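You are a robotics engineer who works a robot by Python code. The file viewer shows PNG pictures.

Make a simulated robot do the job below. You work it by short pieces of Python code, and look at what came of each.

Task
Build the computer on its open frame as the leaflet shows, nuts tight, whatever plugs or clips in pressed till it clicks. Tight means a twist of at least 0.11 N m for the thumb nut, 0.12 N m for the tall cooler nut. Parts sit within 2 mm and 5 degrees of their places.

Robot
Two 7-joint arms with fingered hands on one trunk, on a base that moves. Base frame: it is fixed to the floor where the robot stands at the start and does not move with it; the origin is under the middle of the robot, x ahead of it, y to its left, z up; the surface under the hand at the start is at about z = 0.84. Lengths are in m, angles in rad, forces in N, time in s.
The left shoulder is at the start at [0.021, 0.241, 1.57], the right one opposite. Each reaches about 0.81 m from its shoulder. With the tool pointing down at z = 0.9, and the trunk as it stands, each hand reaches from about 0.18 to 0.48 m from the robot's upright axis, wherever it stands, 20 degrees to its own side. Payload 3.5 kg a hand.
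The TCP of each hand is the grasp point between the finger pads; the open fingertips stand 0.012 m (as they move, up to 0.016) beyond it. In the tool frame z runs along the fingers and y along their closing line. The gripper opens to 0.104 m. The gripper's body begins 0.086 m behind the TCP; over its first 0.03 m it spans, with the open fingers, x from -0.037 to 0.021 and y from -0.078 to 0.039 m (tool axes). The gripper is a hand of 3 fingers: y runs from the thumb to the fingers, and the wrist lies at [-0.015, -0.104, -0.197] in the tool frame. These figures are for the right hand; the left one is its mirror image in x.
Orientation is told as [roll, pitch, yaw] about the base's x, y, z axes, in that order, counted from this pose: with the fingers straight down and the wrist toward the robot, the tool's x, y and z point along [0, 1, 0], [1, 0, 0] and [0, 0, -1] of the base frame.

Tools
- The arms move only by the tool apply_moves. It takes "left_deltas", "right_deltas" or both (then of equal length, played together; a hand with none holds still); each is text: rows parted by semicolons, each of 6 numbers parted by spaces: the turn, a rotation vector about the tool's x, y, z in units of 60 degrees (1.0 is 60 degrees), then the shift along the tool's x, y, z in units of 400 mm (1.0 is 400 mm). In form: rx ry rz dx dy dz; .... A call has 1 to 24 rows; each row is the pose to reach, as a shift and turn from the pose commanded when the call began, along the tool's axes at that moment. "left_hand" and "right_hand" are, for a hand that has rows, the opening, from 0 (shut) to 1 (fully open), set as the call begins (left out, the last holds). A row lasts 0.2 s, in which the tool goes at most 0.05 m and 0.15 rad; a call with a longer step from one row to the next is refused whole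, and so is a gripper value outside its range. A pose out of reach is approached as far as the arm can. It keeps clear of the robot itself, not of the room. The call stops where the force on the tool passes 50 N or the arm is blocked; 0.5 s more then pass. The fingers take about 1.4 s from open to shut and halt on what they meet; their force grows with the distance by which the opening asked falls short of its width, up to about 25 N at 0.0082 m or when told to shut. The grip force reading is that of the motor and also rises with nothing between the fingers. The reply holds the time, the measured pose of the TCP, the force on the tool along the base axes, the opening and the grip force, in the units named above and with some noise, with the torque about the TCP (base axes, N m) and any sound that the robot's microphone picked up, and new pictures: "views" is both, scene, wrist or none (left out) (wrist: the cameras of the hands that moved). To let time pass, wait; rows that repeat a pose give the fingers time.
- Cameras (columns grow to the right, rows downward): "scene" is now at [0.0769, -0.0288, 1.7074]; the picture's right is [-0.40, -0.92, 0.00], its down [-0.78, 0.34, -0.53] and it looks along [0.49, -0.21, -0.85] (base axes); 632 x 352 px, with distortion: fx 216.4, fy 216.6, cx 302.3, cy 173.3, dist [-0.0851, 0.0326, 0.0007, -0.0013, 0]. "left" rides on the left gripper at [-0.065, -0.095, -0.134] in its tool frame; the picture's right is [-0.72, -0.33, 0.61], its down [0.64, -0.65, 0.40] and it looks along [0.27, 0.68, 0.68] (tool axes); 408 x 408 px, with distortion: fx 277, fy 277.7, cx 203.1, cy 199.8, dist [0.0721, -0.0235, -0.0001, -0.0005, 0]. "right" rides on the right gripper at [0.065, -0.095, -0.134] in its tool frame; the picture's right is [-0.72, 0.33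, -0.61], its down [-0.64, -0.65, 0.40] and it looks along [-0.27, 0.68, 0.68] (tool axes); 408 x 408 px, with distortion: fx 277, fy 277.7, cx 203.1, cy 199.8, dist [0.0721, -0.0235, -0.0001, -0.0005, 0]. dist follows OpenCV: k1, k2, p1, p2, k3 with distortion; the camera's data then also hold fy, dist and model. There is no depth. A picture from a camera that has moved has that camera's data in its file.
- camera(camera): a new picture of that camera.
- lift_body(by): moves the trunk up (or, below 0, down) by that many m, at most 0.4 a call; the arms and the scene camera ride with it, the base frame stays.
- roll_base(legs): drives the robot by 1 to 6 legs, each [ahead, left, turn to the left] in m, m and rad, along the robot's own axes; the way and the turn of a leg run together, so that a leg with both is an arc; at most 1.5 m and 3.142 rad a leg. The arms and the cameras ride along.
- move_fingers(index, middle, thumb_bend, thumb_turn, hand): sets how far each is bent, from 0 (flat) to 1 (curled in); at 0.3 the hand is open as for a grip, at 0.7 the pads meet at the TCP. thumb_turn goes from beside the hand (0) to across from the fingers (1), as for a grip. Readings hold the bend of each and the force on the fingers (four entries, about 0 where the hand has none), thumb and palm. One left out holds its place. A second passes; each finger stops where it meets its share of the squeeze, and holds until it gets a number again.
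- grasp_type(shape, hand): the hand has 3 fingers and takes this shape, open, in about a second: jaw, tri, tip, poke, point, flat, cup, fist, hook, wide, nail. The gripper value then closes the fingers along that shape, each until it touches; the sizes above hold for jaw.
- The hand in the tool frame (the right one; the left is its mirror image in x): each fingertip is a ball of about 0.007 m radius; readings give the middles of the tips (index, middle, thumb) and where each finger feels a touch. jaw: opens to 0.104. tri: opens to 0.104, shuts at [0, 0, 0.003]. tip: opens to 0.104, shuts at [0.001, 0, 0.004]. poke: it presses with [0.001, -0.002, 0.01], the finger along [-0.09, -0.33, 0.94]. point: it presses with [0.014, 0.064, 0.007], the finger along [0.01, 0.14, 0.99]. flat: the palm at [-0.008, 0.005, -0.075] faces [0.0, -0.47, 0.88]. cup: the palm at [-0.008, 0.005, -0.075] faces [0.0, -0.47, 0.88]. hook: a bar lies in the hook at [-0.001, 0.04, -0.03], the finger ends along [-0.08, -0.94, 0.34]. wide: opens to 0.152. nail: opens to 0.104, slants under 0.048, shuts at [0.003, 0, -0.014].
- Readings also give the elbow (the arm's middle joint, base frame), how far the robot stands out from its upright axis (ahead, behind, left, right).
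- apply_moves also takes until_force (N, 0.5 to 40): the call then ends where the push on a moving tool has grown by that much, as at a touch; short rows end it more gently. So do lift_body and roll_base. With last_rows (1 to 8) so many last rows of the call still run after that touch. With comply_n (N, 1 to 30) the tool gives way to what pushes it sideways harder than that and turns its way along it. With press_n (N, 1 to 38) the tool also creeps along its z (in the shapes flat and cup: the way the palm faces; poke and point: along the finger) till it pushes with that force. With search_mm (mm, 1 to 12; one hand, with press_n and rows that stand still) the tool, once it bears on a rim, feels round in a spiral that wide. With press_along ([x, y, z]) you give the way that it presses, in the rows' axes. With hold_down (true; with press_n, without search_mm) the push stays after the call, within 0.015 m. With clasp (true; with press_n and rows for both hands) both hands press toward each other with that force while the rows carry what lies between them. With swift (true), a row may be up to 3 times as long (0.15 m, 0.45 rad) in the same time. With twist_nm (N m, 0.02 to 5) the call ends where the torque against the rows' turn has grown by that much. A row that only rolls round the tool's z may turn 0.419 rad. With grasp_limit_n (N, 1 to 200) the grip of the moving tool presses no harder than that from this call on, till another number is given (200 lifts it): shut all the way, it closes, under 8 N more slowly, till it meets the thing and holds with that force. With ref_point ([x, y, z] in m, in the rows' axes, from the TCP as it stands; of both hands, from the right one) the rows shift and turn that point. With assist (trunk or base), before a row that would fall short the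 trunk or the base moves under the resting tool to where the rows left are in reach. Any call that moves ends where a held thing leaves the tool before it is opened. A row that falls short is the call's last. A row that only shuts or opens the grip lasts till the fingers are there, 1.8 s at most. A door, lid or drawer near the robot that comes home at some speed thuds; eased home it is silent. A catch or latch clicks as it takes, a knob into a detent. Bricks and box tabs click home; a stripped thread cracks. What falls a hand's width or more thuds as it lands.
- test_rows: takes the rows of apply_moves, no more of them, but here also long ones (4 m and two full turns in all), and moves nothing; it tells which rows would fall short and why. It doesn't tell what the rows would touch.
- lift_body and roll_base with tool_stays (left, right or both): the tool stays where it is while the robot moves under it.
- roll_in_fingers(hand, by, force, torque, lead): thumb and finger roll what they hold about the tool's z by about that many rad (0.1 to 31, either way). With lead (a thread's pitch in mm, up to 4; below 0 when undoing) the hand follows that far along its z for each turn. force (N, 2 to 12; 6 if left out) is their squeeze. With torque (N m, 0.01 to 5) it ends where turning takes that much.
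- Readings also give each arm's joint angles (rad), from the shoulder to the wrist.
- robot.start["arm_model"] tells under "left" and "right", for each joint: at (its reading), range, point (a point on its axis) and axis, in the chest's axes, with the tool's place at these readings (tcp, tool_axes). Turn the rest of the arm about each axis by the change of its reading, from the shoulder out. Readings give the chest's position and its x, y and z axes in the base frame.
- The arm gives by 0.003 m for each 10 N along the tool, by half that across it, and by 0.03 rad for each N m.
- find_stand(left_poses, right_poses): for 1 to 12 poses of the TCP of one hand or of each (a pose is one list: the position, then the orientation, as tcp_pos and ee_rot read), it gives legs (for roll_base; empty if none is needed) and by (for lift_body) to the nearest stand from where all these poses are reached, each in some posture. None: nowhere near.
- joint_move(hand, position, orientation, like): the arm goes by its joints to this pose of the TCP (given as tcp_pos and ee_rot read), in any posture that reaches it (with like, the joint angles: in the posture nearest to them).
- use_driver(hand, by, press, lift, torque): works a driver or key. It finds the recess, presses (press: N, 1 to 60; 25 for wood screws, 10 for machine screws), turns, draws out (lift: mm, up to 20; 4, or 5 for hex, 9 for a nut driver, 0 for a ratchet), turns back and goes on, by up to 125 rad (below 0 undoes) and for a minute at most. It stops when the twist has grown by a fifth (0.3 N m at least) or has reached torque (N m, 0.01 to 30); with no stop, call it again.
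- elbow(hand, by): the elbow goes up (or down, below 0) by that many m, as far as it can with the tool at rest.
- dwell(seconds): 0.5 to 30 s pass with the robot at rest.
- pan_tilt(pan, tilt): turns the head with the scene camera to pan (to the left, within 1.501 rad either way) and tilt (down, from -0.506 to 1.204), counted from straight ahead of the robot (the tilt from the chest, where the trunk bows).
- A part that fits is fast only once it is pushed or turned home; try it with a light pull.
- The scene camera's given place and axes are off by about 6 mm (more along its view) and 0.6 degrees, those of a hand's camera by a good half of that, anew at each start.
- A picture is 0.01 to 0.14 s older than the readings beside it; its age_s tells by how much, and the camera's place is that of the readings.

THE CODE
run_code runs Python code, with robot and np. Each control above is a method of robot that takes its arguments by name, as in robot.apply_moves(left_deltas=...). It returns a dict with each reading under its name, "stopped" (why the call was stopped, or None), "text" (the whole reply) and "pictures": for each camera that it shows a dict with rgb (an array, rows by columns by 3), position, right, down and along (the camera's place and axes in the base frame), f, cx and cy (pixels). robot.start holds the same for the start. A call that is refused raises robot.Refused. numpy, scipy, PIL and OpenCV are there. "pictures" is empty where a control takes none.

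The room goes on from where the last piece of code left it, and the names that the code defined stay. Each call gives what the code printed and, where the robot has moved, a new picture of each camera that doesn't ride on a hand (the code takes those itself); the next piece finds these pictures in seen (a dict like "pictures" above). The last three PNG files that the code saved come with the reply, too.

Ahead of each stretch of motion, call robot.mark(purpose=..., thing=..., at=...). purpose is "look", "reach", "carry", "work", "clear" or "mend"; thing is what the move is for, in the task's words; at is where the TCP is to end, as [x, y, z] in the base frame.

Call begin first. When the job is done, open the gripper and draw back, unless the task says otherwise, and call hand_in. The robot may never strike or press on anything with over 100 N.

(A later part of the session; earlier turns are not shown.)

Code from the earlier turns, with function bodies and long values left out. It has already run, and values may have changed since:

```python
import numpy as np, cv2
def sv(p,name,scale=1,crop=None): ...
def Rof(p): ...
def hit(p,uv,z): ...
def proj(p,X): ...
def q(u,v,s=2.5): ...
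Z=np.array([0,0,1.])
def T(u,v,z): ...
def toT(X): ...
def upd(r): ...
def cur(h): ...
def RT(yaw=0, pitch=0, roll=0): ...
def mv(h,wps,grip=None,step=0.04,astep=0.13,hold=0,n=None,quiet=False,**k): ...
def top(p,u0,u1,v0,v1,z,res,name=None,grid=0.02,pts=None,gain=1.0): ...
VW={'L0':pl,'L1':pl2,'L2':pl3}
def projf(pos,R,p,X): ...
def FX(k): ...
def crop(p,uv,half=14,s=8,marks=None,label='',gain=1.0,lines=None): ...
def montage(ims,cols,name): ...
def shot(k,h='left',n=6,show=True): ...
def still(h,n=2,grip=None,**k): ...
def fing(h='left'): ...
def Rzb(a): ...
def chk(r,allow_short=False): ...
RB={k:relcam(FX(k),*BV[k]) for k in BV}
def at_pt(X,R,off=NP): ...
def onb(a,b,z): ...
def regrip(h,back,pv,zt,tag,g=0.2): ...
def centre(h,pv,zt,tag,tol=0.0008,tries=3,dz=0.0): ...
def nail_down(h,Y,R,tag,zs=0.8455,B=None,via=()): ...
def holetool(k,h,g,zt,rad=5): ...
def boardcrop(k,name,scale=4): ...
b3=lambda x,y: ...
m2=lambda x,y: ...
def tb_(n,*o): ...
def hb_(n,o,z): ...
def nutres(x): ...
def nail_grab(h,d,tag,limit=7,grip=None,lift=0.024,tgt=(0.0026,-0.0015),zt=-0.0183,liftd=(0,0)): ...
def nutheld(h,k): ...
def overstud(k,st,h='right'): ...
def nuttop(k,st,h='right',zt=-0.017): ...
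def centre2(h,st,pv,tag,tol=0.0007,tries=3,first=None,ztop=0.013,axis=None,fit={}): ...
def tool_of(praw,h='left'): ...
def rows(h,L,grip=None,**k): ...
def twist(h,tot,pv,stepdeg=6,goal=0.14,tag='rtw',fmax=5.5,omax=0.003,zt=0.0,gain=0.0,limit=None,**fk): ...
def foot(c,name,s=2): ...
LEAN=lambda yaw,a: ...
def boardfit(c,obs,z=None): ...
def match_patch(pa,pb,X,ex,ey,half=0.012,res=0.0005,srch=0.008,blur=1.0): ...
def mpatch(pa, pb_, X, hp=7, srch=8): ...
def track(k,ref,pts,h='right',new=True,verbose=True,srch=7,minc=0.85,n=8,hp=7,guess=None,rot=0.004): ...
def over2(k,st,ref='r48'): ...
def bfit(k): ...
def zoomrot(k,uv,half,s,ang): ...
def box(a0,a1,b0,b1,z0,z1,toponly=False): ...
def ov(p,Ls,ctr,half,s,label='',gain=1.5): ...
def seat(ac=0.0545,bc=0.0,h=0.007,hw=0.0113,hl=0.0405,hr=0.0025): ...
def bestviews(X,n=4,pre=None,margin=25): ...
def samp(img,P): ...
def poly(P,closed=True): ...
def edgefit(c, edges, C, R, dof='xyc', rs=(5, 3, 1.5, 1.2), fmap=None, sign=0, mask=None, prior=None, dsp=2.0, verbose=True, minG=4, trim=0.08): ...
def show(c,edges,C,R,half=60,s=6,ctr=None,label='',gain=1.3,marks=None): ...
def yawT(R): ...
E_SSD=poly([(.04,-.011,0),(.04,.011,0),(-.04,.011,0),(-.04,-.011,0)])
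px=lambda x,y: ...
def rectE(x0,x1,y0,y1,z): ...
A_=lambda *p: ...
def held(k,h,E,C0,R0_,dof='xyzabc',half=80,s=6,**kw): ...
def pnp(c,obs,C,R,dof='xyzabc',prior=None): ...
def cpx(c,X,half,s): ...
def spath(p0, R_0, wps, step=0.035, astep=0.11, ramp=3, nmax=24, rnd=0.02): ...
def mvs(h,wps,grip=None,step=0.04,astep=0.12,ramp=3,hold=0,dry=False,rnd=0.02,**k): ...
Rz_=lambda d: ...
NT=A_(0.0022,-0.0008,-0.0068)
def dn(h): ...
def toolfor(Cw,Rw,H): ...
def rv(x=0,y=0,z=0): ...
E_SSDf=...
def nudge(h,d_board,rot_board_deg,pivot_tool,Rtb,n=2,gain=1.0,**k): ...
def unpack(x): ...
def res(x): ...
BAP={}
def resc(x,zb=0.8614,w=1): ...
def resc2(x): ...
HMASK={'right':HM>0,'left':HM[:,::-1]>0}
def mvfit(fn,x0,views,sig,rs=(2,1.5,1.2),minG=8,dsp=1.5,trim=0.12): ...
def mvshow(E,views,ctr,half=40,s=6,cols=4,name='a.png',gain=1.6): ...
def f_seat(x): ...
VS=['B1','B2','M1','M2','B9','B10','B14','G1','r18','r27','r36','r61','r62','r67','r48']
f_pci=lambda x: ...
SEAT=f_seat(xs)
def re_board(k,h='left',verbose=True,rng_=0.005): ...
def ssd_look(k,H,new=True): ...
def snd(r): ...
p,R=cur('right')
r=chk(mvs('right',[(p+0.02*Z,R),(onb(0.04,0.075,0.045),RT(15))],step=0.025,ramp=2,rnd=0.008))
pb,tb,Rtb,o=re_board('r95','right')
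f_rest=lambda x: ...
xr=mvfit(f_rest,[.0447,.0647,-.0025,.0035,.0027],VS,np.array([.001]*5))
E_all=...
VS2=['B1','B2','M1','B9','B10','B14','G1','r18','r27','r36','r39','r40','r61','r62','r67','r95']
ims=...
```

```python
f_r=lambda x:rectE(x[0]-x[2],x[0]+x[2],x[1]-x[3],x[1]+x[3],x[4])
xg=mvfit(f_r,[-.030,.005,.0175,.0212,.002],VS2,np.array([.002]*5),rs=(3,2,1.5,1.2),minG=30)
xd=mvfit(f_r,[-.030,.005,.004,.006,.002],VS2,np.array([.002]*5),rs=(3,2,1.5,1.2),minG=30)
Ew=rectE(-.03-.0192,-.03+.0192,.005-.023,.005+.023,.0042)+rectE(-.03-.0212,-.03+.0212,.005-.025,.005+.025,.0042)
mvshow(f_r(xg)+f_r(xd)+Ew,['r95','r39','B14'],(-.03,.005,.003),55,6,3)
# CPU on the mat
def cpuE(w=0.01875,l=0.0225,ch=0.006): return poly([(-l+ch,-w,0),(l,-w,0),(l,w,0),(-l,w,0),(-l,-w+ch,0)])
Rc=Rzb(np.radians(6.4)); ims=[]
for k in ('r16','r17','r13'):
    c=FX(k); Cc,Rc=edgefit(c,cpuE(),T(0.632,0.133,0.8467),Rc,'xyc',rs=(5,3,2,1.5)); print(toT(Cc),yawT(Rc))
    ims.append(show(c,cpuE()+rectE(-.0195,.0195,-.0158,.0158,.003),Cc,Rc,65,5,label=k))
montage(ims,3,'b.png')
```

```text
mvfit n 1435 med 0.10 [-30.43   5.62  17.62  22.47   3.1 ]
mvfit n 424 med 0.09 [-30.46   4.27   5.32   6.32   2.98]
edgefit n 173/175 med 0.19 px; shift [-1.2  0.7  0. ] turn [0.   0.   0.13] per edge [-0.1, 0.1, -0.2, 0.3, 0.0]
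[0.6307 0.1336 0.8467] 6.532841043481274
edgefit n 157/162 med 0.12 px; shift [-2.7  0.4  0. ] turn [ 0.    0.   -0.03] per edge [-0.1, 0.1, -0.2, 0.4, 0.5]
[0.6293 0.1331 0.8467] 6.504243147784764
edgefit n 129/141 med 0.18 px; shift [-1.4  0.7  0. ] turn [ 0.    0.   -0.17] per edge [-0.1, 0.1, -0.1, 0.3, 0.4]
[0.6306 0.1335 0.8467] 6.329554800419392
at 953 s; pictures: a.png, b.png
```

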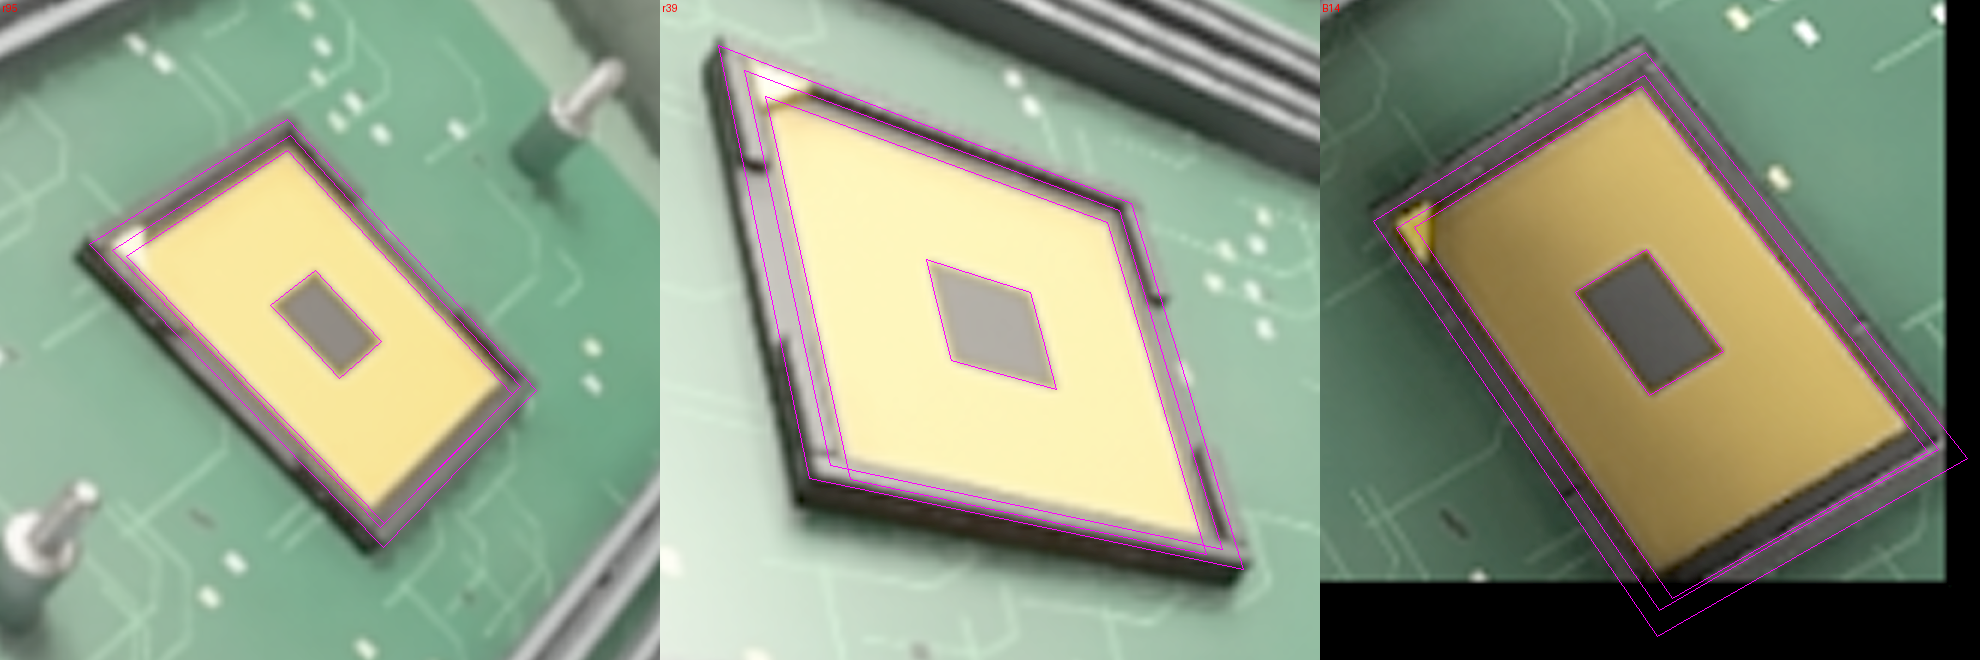

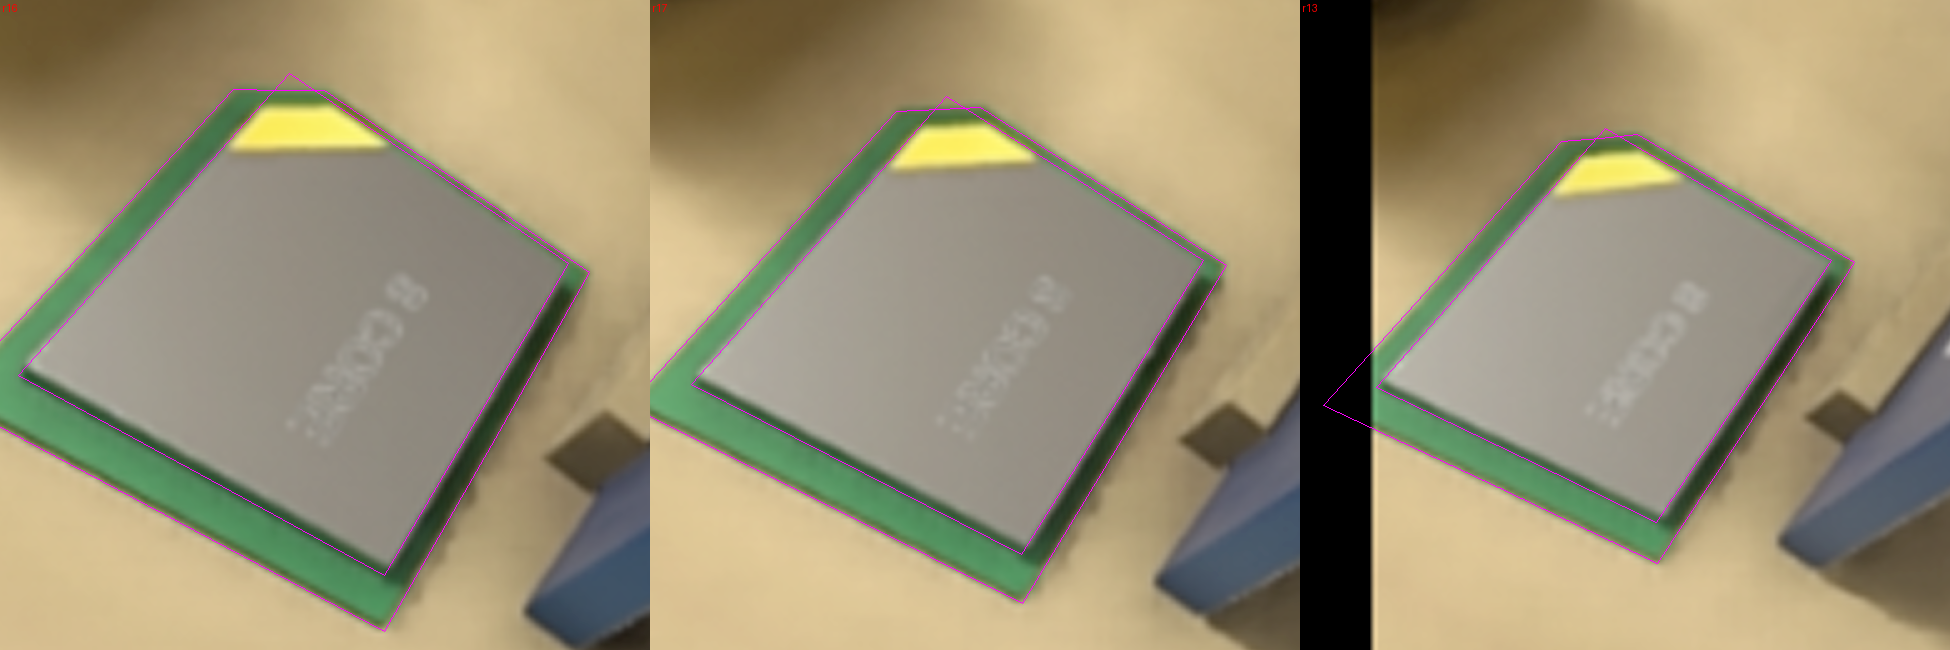

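```python
SOCK=A_(-0.03045,0.00427,0.003)
Cc=T(0.6305,0.1335,0.8468); Rc=Rzb(np.radians(6.45))
Rg=LEAN(6.45,5)@rv(x=-0.3); Pg=at_pt((Cc-0.013*Rc[:,1])*[1,1,0]+0.8455*Z,Rg,NT)[0]; print(toT(Pg))
wps=[(T(0.80,-0.30,0.94),RT(15)),(T(0.67,-0.04,0.95),RT(10)),(Pg+0.10*Z,Rg)]
mvs('right',wps+[(Pg,Rg)],dry=True,step=0.045)
robot.mark(purpose='reach',thing='CPU',at=list(Pg))
r=chk(mvs('right',wps,step=0.045)); print(r['right_joint angles'])
r=upd(robot.grasp_type(shape='nail',hand='right'))
shot('r96','right',n=6)
```

```text
[0.631  0.1221 0.8385]
rows 19 max step 0.045 0.029 every row is in reach
right T [0.6311 0.1183 0.9408] F [ 1.  -0.8 -0.8] w 0.0 gf 0.0 | stop: None | right joints allow a turn about the tool's z of: [3.142, -2.094]
   err mm [ 0.1 -3.8  2.3] deg 0.18
[0.942, 2.232, -1.838, 1.792, 0.86, -0.061, 1.325]
at 958 s; pictures: scene, l.png
```

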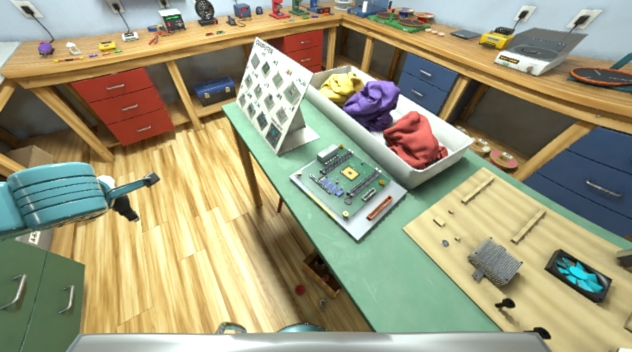

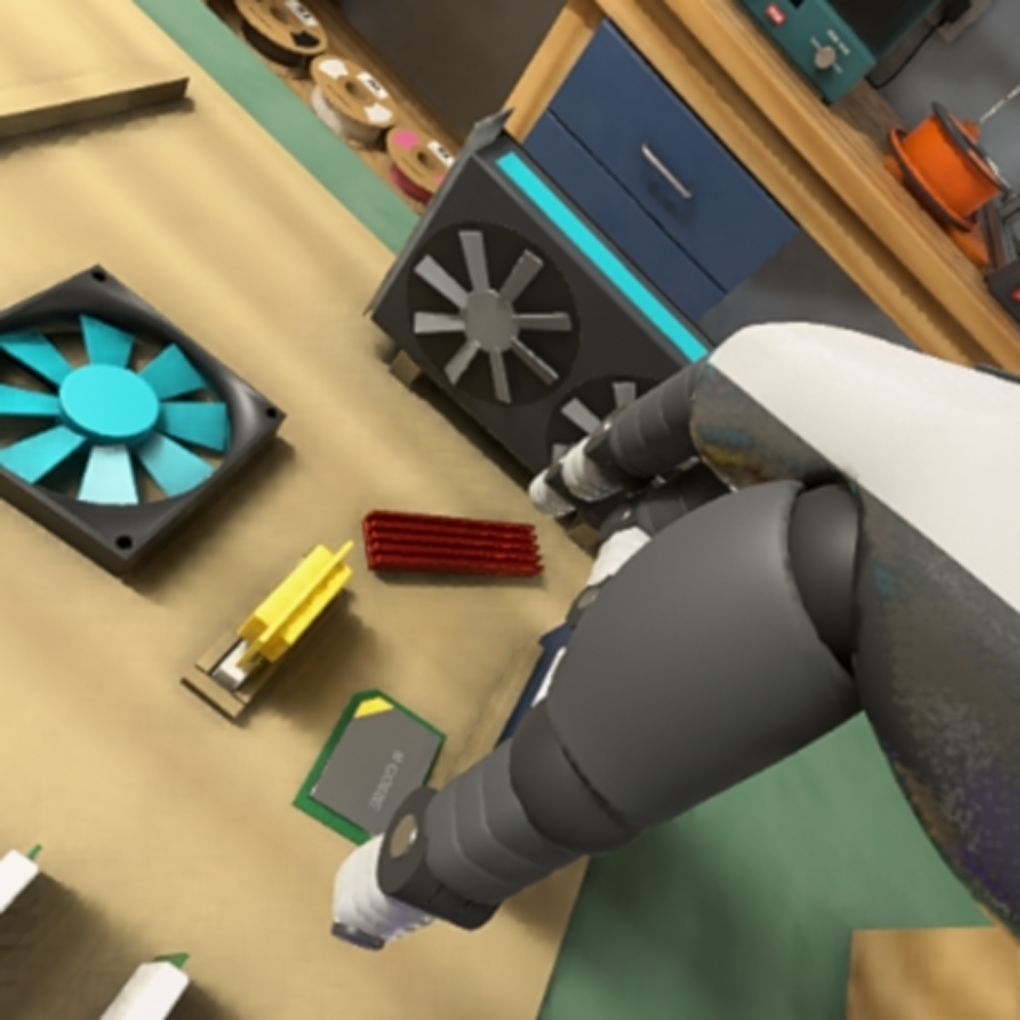

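```python
c=FX('r96')
E_CPU=[cpuE()[i] for i in (0,3,4)]+[(A_(.0225,-.01875,-.001),A_(.0225,.004,-.001)),(A_(-.0225,.01875,0),A_(-.008,.01875,0))]
Cc,Rc=edgefit(c,E_CPU,Cc,Rc,'xyc',rs=(5,3,2,1.5)); print(toT(Cc),yawT(Rc))
for nm,uv,z in [('ram1 top back',(38,872),.885),('ram1 pcb',(38,848),.85),('ram2 top back',(188,975),.885),('ram2 pcb',(186,955),.85),('plug rest FL',(181,681),.851),('plug rest FR',(235,721),.8455),('plug top R',(352,572),.875),('plug top R2',(272,662),.875)]:
    print(nm,toT(hit(c,np.array([q(*uv)]),z)))
top(c,0.52,0.76,0.03,0.20,0.8465,0.0003,'a.png')
sv(FX('r13'),'b.png',2.2)
```

```text
edgefit n 68/68 med 0.09 px; shift [ 0.1 -0.3  0. ] turn [ 0.   0.  -0.3] per edge [0.0, 0.0, -0.1, -0.0, -0.1]
[0.6306 0.1332 0.8468] 6.153697167501711
ram1 top back [0.705  0.0757 0.885 ]
ram1 pcb [0.6977 0.0716 0.85  ]
ram2 top back [0.7042 0.1134 0.885 ]
ram2 pcb [0.6976 0.1168 0.85  ]
plug rest FL [0.6488 0.0681 0.851 ]
plug rest FR [0.6464 0.0881 0.8455]
plug top R [0.5985 0.0841 0.875 ]
plug top R2 [0.6381 0.0837 0.875 ]
at 958 s; pictures: a.png, b.png
```

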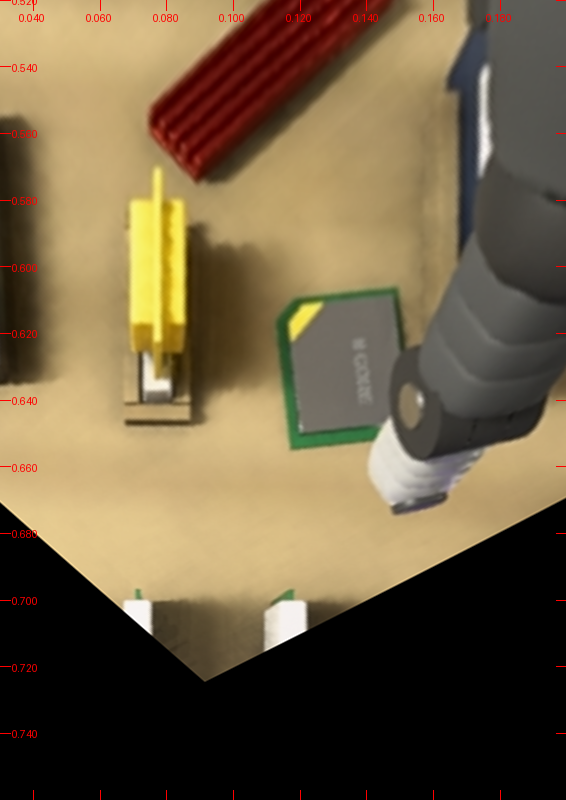

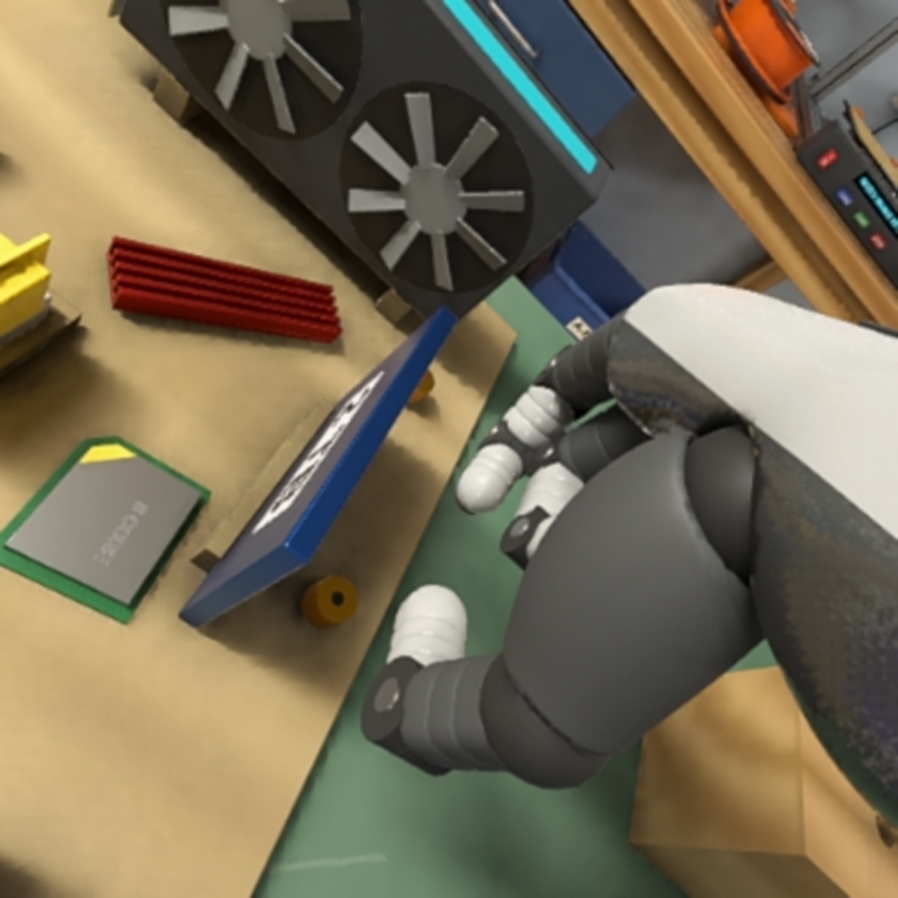

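```python
yc=yawT(Rc); Rg=LEAN(yc,3)@rv(x=-0.3); Pg=at_pt((Cc-0.011*Rc[:,1]-0.001*Rc[:,0])*[1,1,0]+0.8455*Z,Rg,NT)[0]
r=chk(mvs('right',[(Pg+0.045*Z,Rg)],grip=0.44,step=0.015,hold=1)); fing('right')
shot('r97','right',n=6); c=FX('r97'); Cc,Rc=edgefit(c,E_CPU,Cc,Rc,'xyc',rs=(5,3,2,1.5),mask=HMASK['right']); pt,Rt=tool_of(VW['r97'],'right'); print(toT(Cc),yawT(Rc),'nail mid in CPU frame',(Rc.T@(pt+Rt@NT-Cc)*1e3).round(1))
```

```text
right T [0.6288 0.1269 0.8809] F [-0.1  0.9  0.7] w 0.0425 gf 0.0 | stop: None | right joints allow a turn about the tool's z of: [2.967, -1.745]
   err mm [-1.   3.  -2.7] deg 0.39
  tips [[0.0011, 0.027, -0.0145], [-0.0082, -0.0043, -0.0491], [0.0008, -0.028, -0.015]] forces [0.0, 0.1, 0.1, 0.0, 0.0, 0.0] torque [0.02 0.02 0.03]
edgefit n 44/79 med 0.08 px; shift [-0.9  0.1  0. ] turn [0.   0.   0.21] per edge [-0.0, 0.1, -0.2, -0.0, None]
[0.6297 0.1332 0.8468] 6.363679721229773 nail mid in CPU frame [-1.5 -8.  42.6]
at 960 s; pictures: scene, l.png
```

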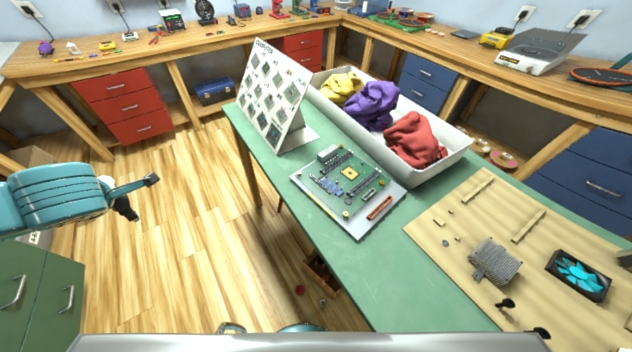

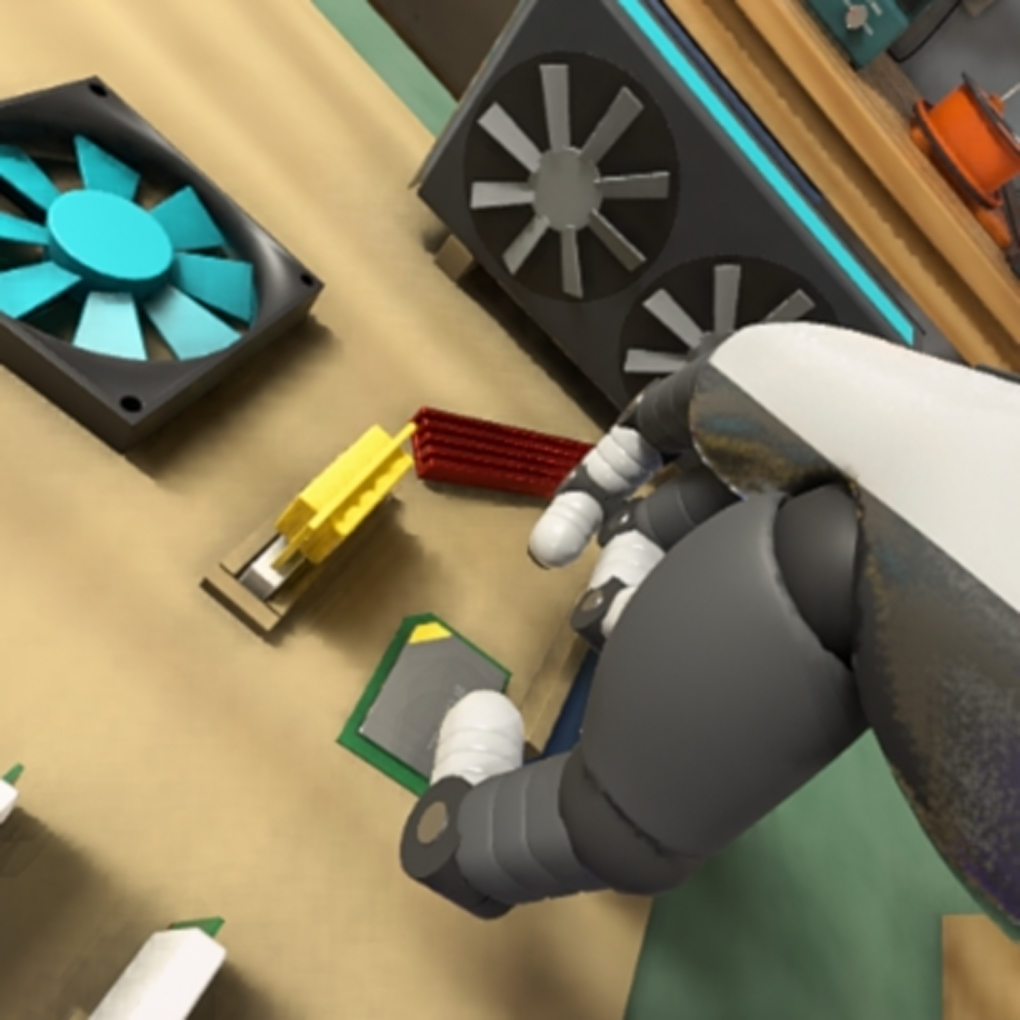

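```python
Pg=at_pt((Cc-0.011*Rc[:,1]-0.0005*Rc[:,0])*[1,1,0]+0.8455*Z,Rg,NT)[0]
r=chk(mv('right',[(Pg+0.028*Z,Rg),(Pg+0.008*Z,Rg)],grip=0.485,step=0.007,hold=1,until_force=2.5)); fing('right')
shot('r98','right',n=6); c=FX('r98'); Cc,Rc=edgefit(c,E_CPU,Cc,Rc,'xyc',rs=(5,3,2,1.5),mask=HMASK['right']); pt,Rt=tool_of(VW['r98'],'right'); print(toT(Cc),yawT(Rc),'nail mid in CPU frame',(Rc.T@(pt+Rt@NT-Cc)*1e3).round(1))
```

```text
right T [0.6299 0.1228 0.8466] F [-0.   0.4 -0.2] w 0.0508 gf 0.1 | stop: None | right joints allow a turn about the tool's z of: [2.967, -1.571]
   err mm [ 0.5 -1.2  0. ] deg 0.34
  tips [[0.0009, 0.032, -0.0123], [-0.0074, -0.0044, -0.0479], [0.0003, -0.0331, -0.0124]] forces [0.1, 0.0, 0.1, 0.0, 0.0, 0.0] torque [-0.03  0.01  0.03]
edgefit n 11/84 med 0.01 px; shift [1.1 1.1 0. ] turn [0. 0. 1.] per edge [-0.0, None, 0.0, None, None]
[0.6307 0.1344 0.8468] 7.3594771542742965 nail mid in CPU frame [ -0.9 -10.8   7.7]
at 962 s; pictures: scene, l.png
```

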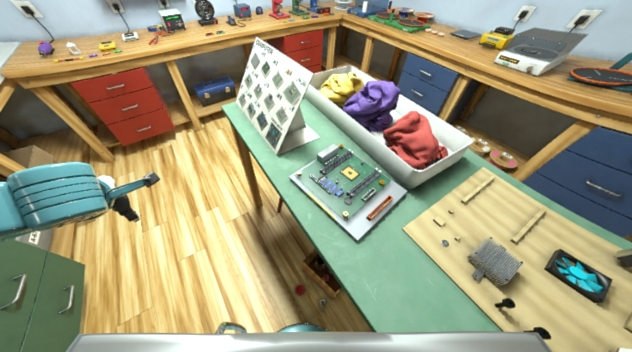

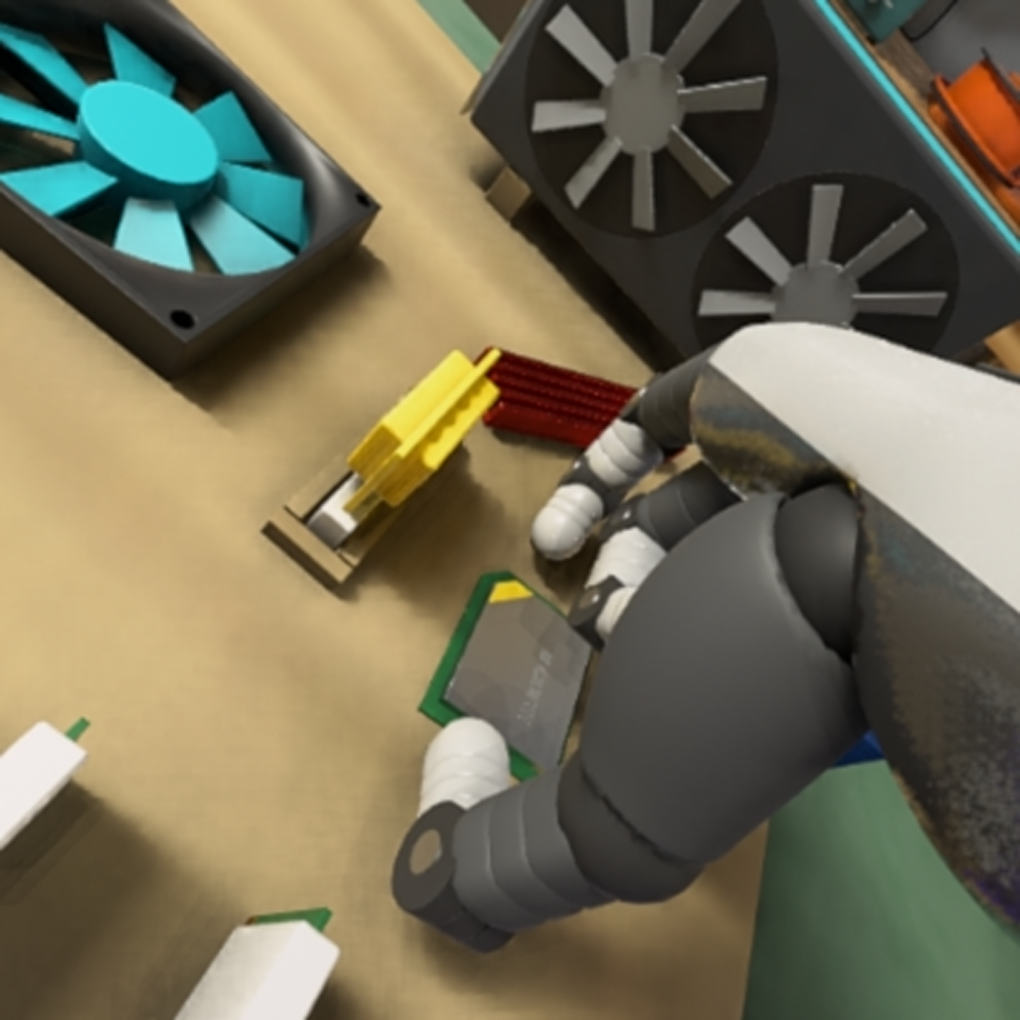

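```python
D=cur('right')[1].T@(-0.005*Z)
r=rows('right',[(0,0,0,*(D/2)),(0,0,0,*D)]+[(0,0,0,*D)]*2,grip=0.465,press_n=2.5,press_along=dn('right')); fing('right'); print(r.get('right_touch'))
r=still('right',6,grip=0.28,grasp_limit_n=4,press_n=2.5,press_along=dn('right')); fing('right'); print(r.get('right_touch'))
robot.mark(purpose='work',thing='CPU',at=list(cur('right')[0]+T(-0.004,-0.012,0)))
D=cur('right')[1].T@T(-0.004,-0.012,0)
r=rows('right',[(0,0,0,*(D*i/4)) for i in range(1,5)],press_n=2,press_along=dn('right')); fing('right'); print(r.get('right_touch'))
shot('r99','right',n=6,show=True)
```

```text
right T [0.6309 0.1233 0.8405] F [-0.7 -0.   0.7] w 0.0425 gf 0.0 | stop: None | right joints allow a turn about the tool's z of: [2.967, -1.571]
  tips [[0.0008, 0.0275, -0.0141], [-0.0084, -0.0041, -0.0505], [0.0003, -0.029, -0.0136]] forces [0.1, 0.0, 0.0, 0.1, 0.2, 0.1] torque [0.02 0.03 0.02]
None
right T [0.6311 0.1234 0.8401] F [-0.1  0.4  2.2] w 0.0366 gf 3.9 | stop: None | right joints allow a turn about the tool's z of: [2.793, -1.571]
  tips [[0.002, 0.0246, -0.0137], [-0.009, -0.0049, -0.0551], [0.001, -0.0268, -0.0147]] forces [4.9, 0.0, 0.0, 0.1, 4.6, 0.1] torque [-0.01 -0.    0.07]
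[[0.0002, 0.0194, -0.0091], None, [-0.0026, -0.0208, -0.0069]]
right T [0.6275 0.1119 0.8405] F [0.6 0.1 0.7] w 0.0364 gf 4.6 | stop: None | right joints allow a turn about the tool's z of: [2.793, -1.571]
  tips [[0.002, 0.0246, -0.0137], [-0.009, -0.0049, -0.0551], [0.001, -0.0268, -0.0147]] forces [4.3, 0.1, 0.0, 0.0, 4.4, 0.1] torque [ 0.03  0.04 -0.01]
[[0.0002, 0.0215, -0.0087], None, [-0.0022, -0.021, -0.0068]]
at 967 s; pictures: scene, l.png
```

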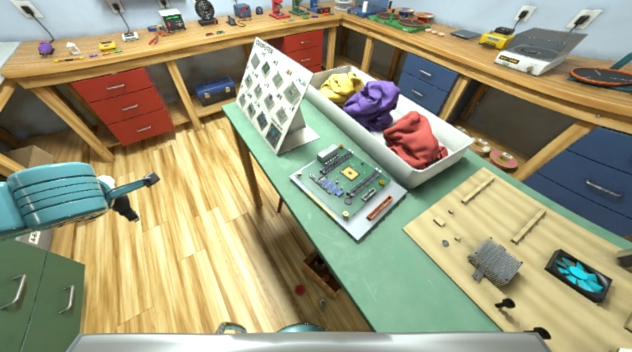

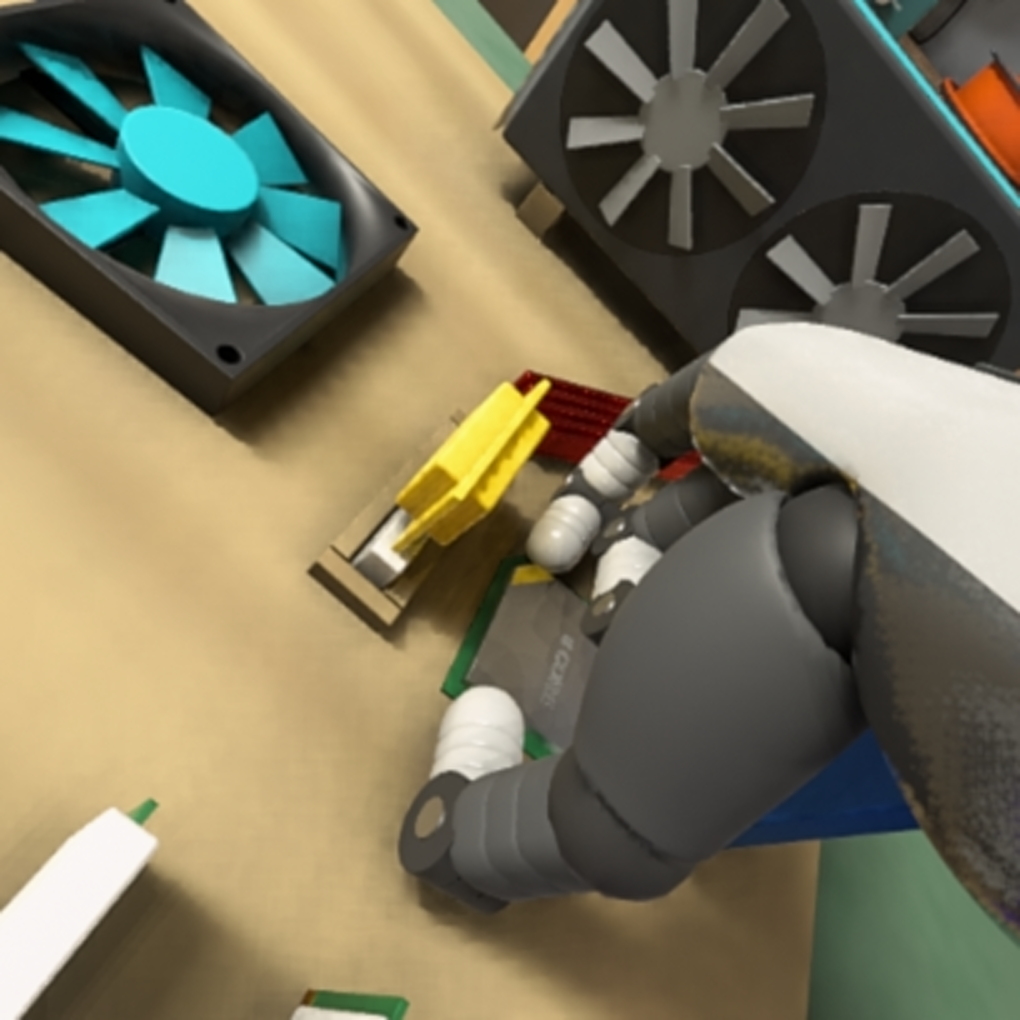

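```python
E_CPUh=[(A_(-.0155,-.01875,0),A_(.0225,-.01875,0)),(A_(-.0225,-.01275,0),A_(-.0165,-.01875,0)),(A_(.0225,-.01875,-.0012),A_(.0225,-.011,-.0012)),(A_(.0225,.010,-.0012),A_(.0225,.01875,-.0012)),(A_(-.014,-.0158,.003),A_(.0195,-.0158,.003))]
pt,Rt=tool_of(VW['r99'],'right'); c=FX('r99')
Cc,Rc=edgefit(c,E_CPUh[:3]+E_CPUh[4:],Cc+T(-0.003,-0.0115,0),Rc,'xyc',rs=(4,2,1.5,1.2)); print(toT(Cc),yawT(Rc))
yc=yawT(Rc); Rg=LEAN(yc,5.5)@rv(x=-0.3); Pg=at_pt((Cc-0.0037*Rc[:,1])*[1,1,0]+0.8455*Z,Rg,NT)[0]
robot.mark(purpose='reach',thing='CPU',at=list(Pg))
r=chk(still('right',2,grip=0.485)); p,R=cur('right')
r=chk(mv('right',[(p+0.004*Z,R),(Pg+0.008*Z,Rg)],step=0.004,astep=0.02,hold=1)); fing('right')
shot('r100','right',n=6,show=False); c=FX('r100'); Cc,Rc=edgefit(c,E_CPUh,Cc,Rc,'xyc',rs=(4,2,1.5,1.2)); pt,Rt=tool_of(VW['r100'],'right'); print(toT(Cc),yawT(Rc),'nail mid in CPU frame',(Rc.T@(pt+Rt@NT-Cc)*1e3).round(1),(Rc.T@Rt[:,1]).round(3)); show(c,cpuE()+E_CPUh,Cc,Rc,60,8,gain=1.6).save('m.png')
```

```text
edgefit n 60/67 med 0.22 px; shift [ 1.4 -1.6  0. ] turn [ 0.    0.   -1.64] per edge [0.1, 0.0, 0.1, -0.3]
[0.6294 0.1215 0.8468] 5.719125213834191
right T [0.6256 0.1103 0.8414] F [-1.2  0.7  4.7] w 0.0502 gf 0.0 | stop: None | right joints allow a turn about the tool's z of: [2.793, -1.571]
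right T [0.6304 0.1212 0.8436] F [-0.   0.6  0. ] w 0.0505 gf 0.1 | stop: None | right joints allow a turn about the tool's z of: [2.793, -1.396]
   err mm [ 1.6  1.9 -2.9] deg 0.39
  tips [[-0.0006, 0.0313, -0.0118], [-0.0095, -0.0043, -0.0466], [0.0005, -0.0329, -0.0127]] forces [0.0, 0.1, 0.1, 0.0, 0.0, 0.0] torque [ 0.03 -0.02  0.02]
edgefit n 60/72 med 0.11 px; shift [-1.2  0.2  0. ] turn [0.   0.   0.09] per edge [0.1, -0.3, -0.7, -0.0, -0.0]
[0.6282 0.1217 0.8468] 5.809379480062752 nail mid in CPU frame [ 2.7 -1.4  4.8] [-1.    -0.003  0.009]
at 970 s; pictures: scene, m.png
```

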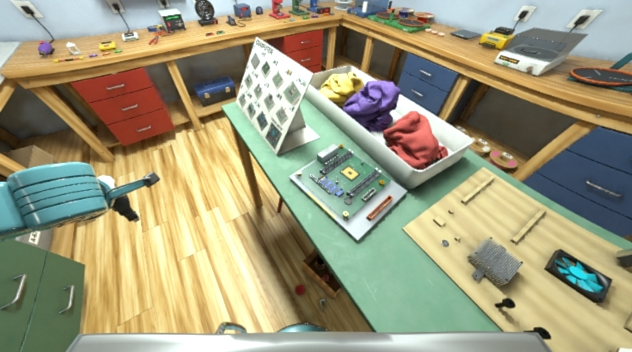

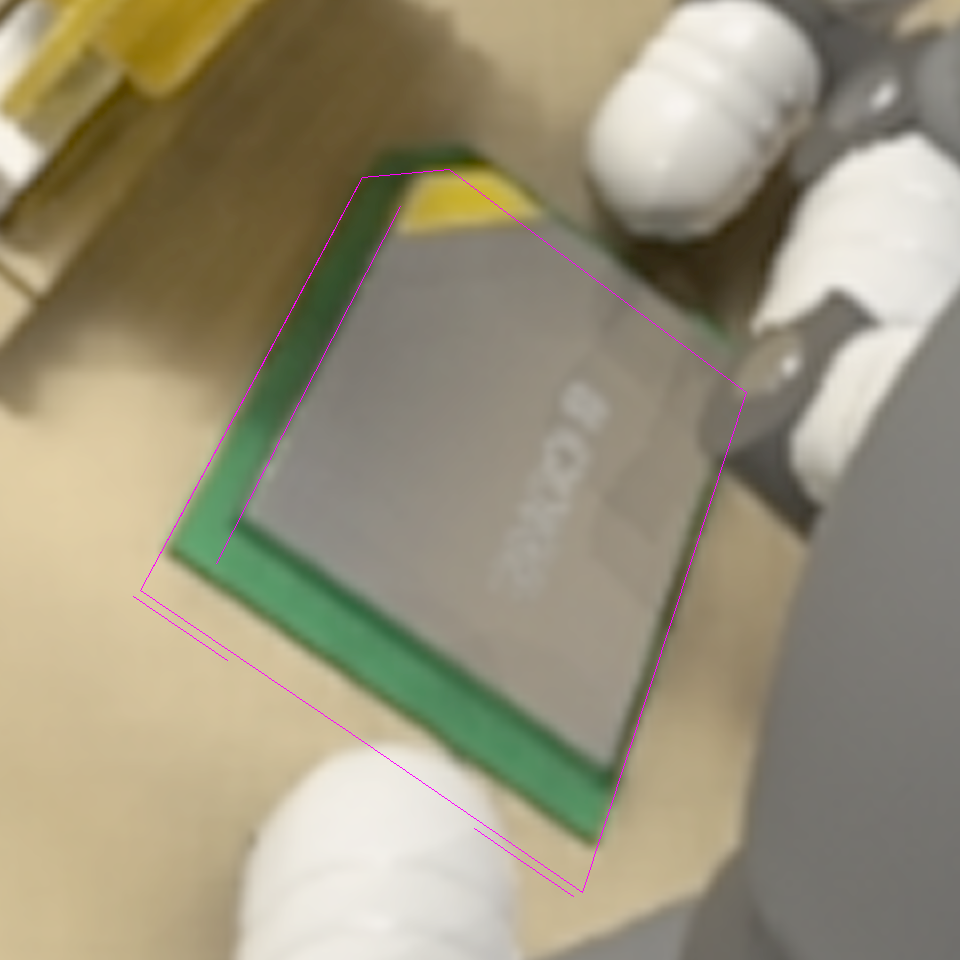

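```python
def edgesearch(c,edges,C,R,rng=0.006,st=0.0004,angs=(0,),fmap=None,mask=None,axes=(0,1),cap=40):
    img=c['rgb'].astype(np.float32) if fmap is None else fmap(c['rgb'].astype(np.float32))[...,None]
    img=cv2.GaussianBlur(img,(0,0),0.6).reshape(*c['rgb'].shape[:2],-1)
    Ps=[];Ds=[]
    for A,B in edges:
        n=int(np.clip(np.linalg.norm(proj(c,C+R@A)-proj(c,C+R@B))/3,3,14))
        for t in np.linspace(0.1,0.9,n): Ps.append(A+(B-A)*t); Ds.append((B-A)/np.linalg.norm(B-A))
    Ps=np.array(Ps);Ds=np.array(Ds); a=np.arange(-rng,rng+1e-9,st); G2=np.array(np.meshgrid(a,a)).reshape(2,-1).T; G=np.zeros((len(G2),3)); G[:,list(axes)]=G2; best=None
    for an in angs:
        R1=R@rv(z=an); uv=proj(c,C+Ps@R1.T); tg=proj(c,C+(Ps+Ds*0.0005)@R1.T)-uv; tg/=np.linalg.norm(tg,axis=1)[:,None]; nn=np.c_[tg[:,1],-tg[:,0]]
        Q=projf(c['position'],Rof(c),c,(C+Ps@R1.T)[None]+(G@R.T)[:,None])
        g=np.linalg.norm((samp(img,Q+nn*0.9)-samp(img,Q-nn*0.9)).reshape(len(G),len(Ps),-1),axis=2)
        sc=np.minimum(g,cap).mean(1); i=sc.argmax()
        if best is None or sc[i]>best[0]: best=(sc[i],C+R@G[i],R1)
    return best[1],best[2]
green=lambda I:(I[...,1]-0.5*I[...,0]-0.5*I[...,2])/(I.mean(2)+20)*200
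E_CPUh=[(A_(-.0155,-.01875,0),A_(.0225,-.01875,0)),(A_(-.0225,-.01275,0),A_(-.0165,-.01875,0)),(A_(.0225,-.01875,-.0012),A_(.0225,.01875,-.0012)),(A_(-.014,-.0158,.003),A_(.0195,-.0158,.003)),(A_(.0225,.01875,0),A_(0,.01875,0))]
Cc,Rc=edgesearch(c,E_CPUh,Cc,Rc,fmap=green); Cc,Rc=edgefit(c,E_CPUh,Cc,Rc,'xyc',rs=(1.5,1.2),fmap=green); print(toT(Cc),yawT(Rc),'nail mid in CPU frame',(Rc.T@(pt+Rt@NT-Cc)*1e3).round(1),(Rc.T@Rt[:,1]).round(3)); show(c,cpuE()+E_CPUh,Cc,Rc,60,8,gain=1.6).save('m.png')
```

```text
edgefit n 103/105 med 0.18 px; shift [-0.4  0.   0. ] turn [ 0.    0.   -0.08] per edge [-0.2, -0.9, -0.0, 0.5, 0.1]
[0.6242 0.1213 0.8468] 5.7338288569016065 nail mid in CPU frame [ 6.7 -1.4  4.8] [-1.    -0.005  0.009]
at 970 s; pictures: m.png
```

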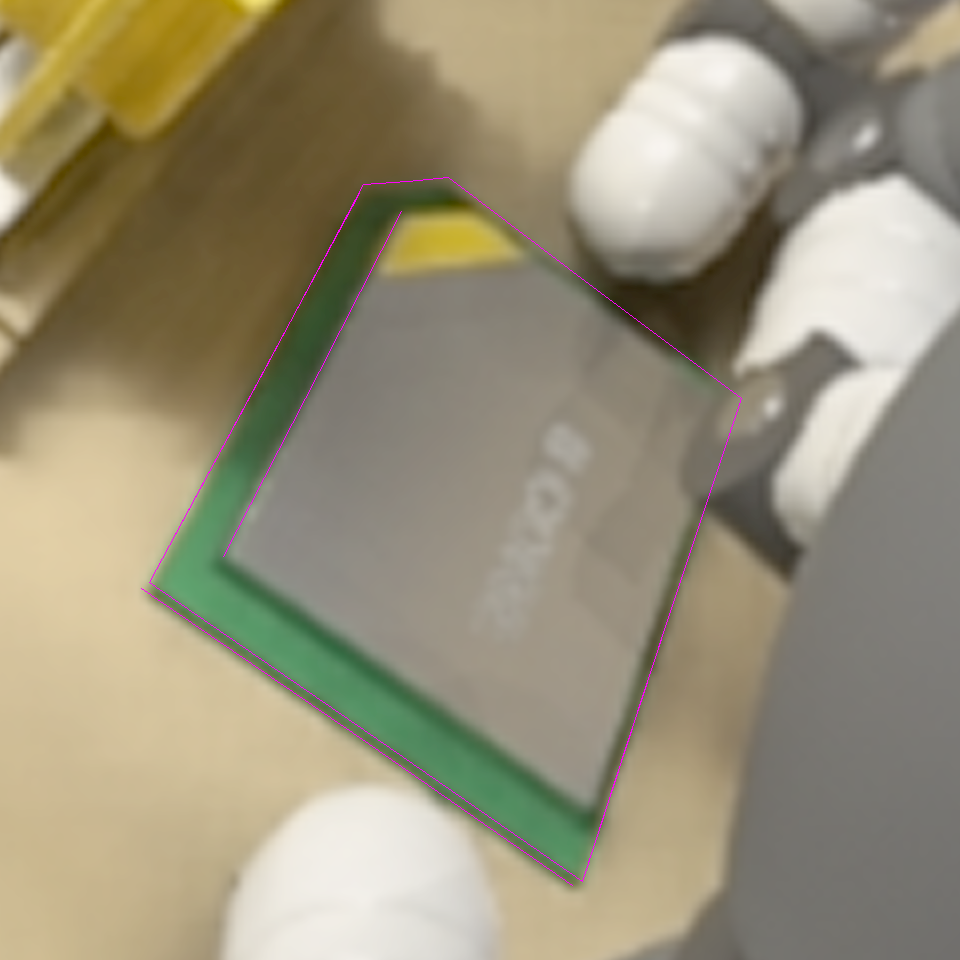

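```python
def cpu_look(k,Cc,Rc,rng=0.004):
    shot(k,'right',n=6,show=False); c=FX(k); Cc,Rc=edgesearch(c,E_CPUh,Cc,Rc,fmap=green,rng=rng); Cc,Rc=edgefit(c,E_CPUh,Cc,Rc,'xyc',rs=(1.5,1.2),fmap=green); pt,Rt=tool_of(VW[k],'right'); e=Rc.T@(pt+Rt@NT-Cc)
    print(toT(Cc),round(yawT(Rc),2),'nail mid in CPU frame',(e*1e3).round(1),(Rc.T@Rt[:,1]).round(3),'CPU in tool',(Rt.T@(Cc-pt)*1e3).round(1)); show(c,cpuE()+E_CPUh,Cc,Rc,60,8,gain=1.6).save('m.png'); return Cc,Rc,e
D=cur('right')[1].T@(Rc@A_(-0.0056,-0.0017,-0.0005))
r=rows('right',[(0,0,0,*(D*i/3)) for i in range(1,4)])
Cc,Rc,e=cpu_look('r101',Cc,Rc)
```

```text
right T [0.6259 0.1186 0.8445] F [ 0.7 -0.8 -0.1] w 0.0505 gf 0.1 | stop: None | right joints allow a turn about the tool's z of: [2.793, -1.396]
edgefit n 96/109 med 0.18 px; shift [-0.5 -0.1  0. ] turn [0.   0.   0.25] per edge [-0.1, -0.8, -0.0, 0.6, 0.1]
[0.6241 0.1208 0.8468] 5.99 nail mid in CPU frame [ 2.4 -3.   5. ] [-1.     0.     0.009] CPU in tool [-1.3  1.5 -2.1]
at 971 s; pictures: scene, m.png
```

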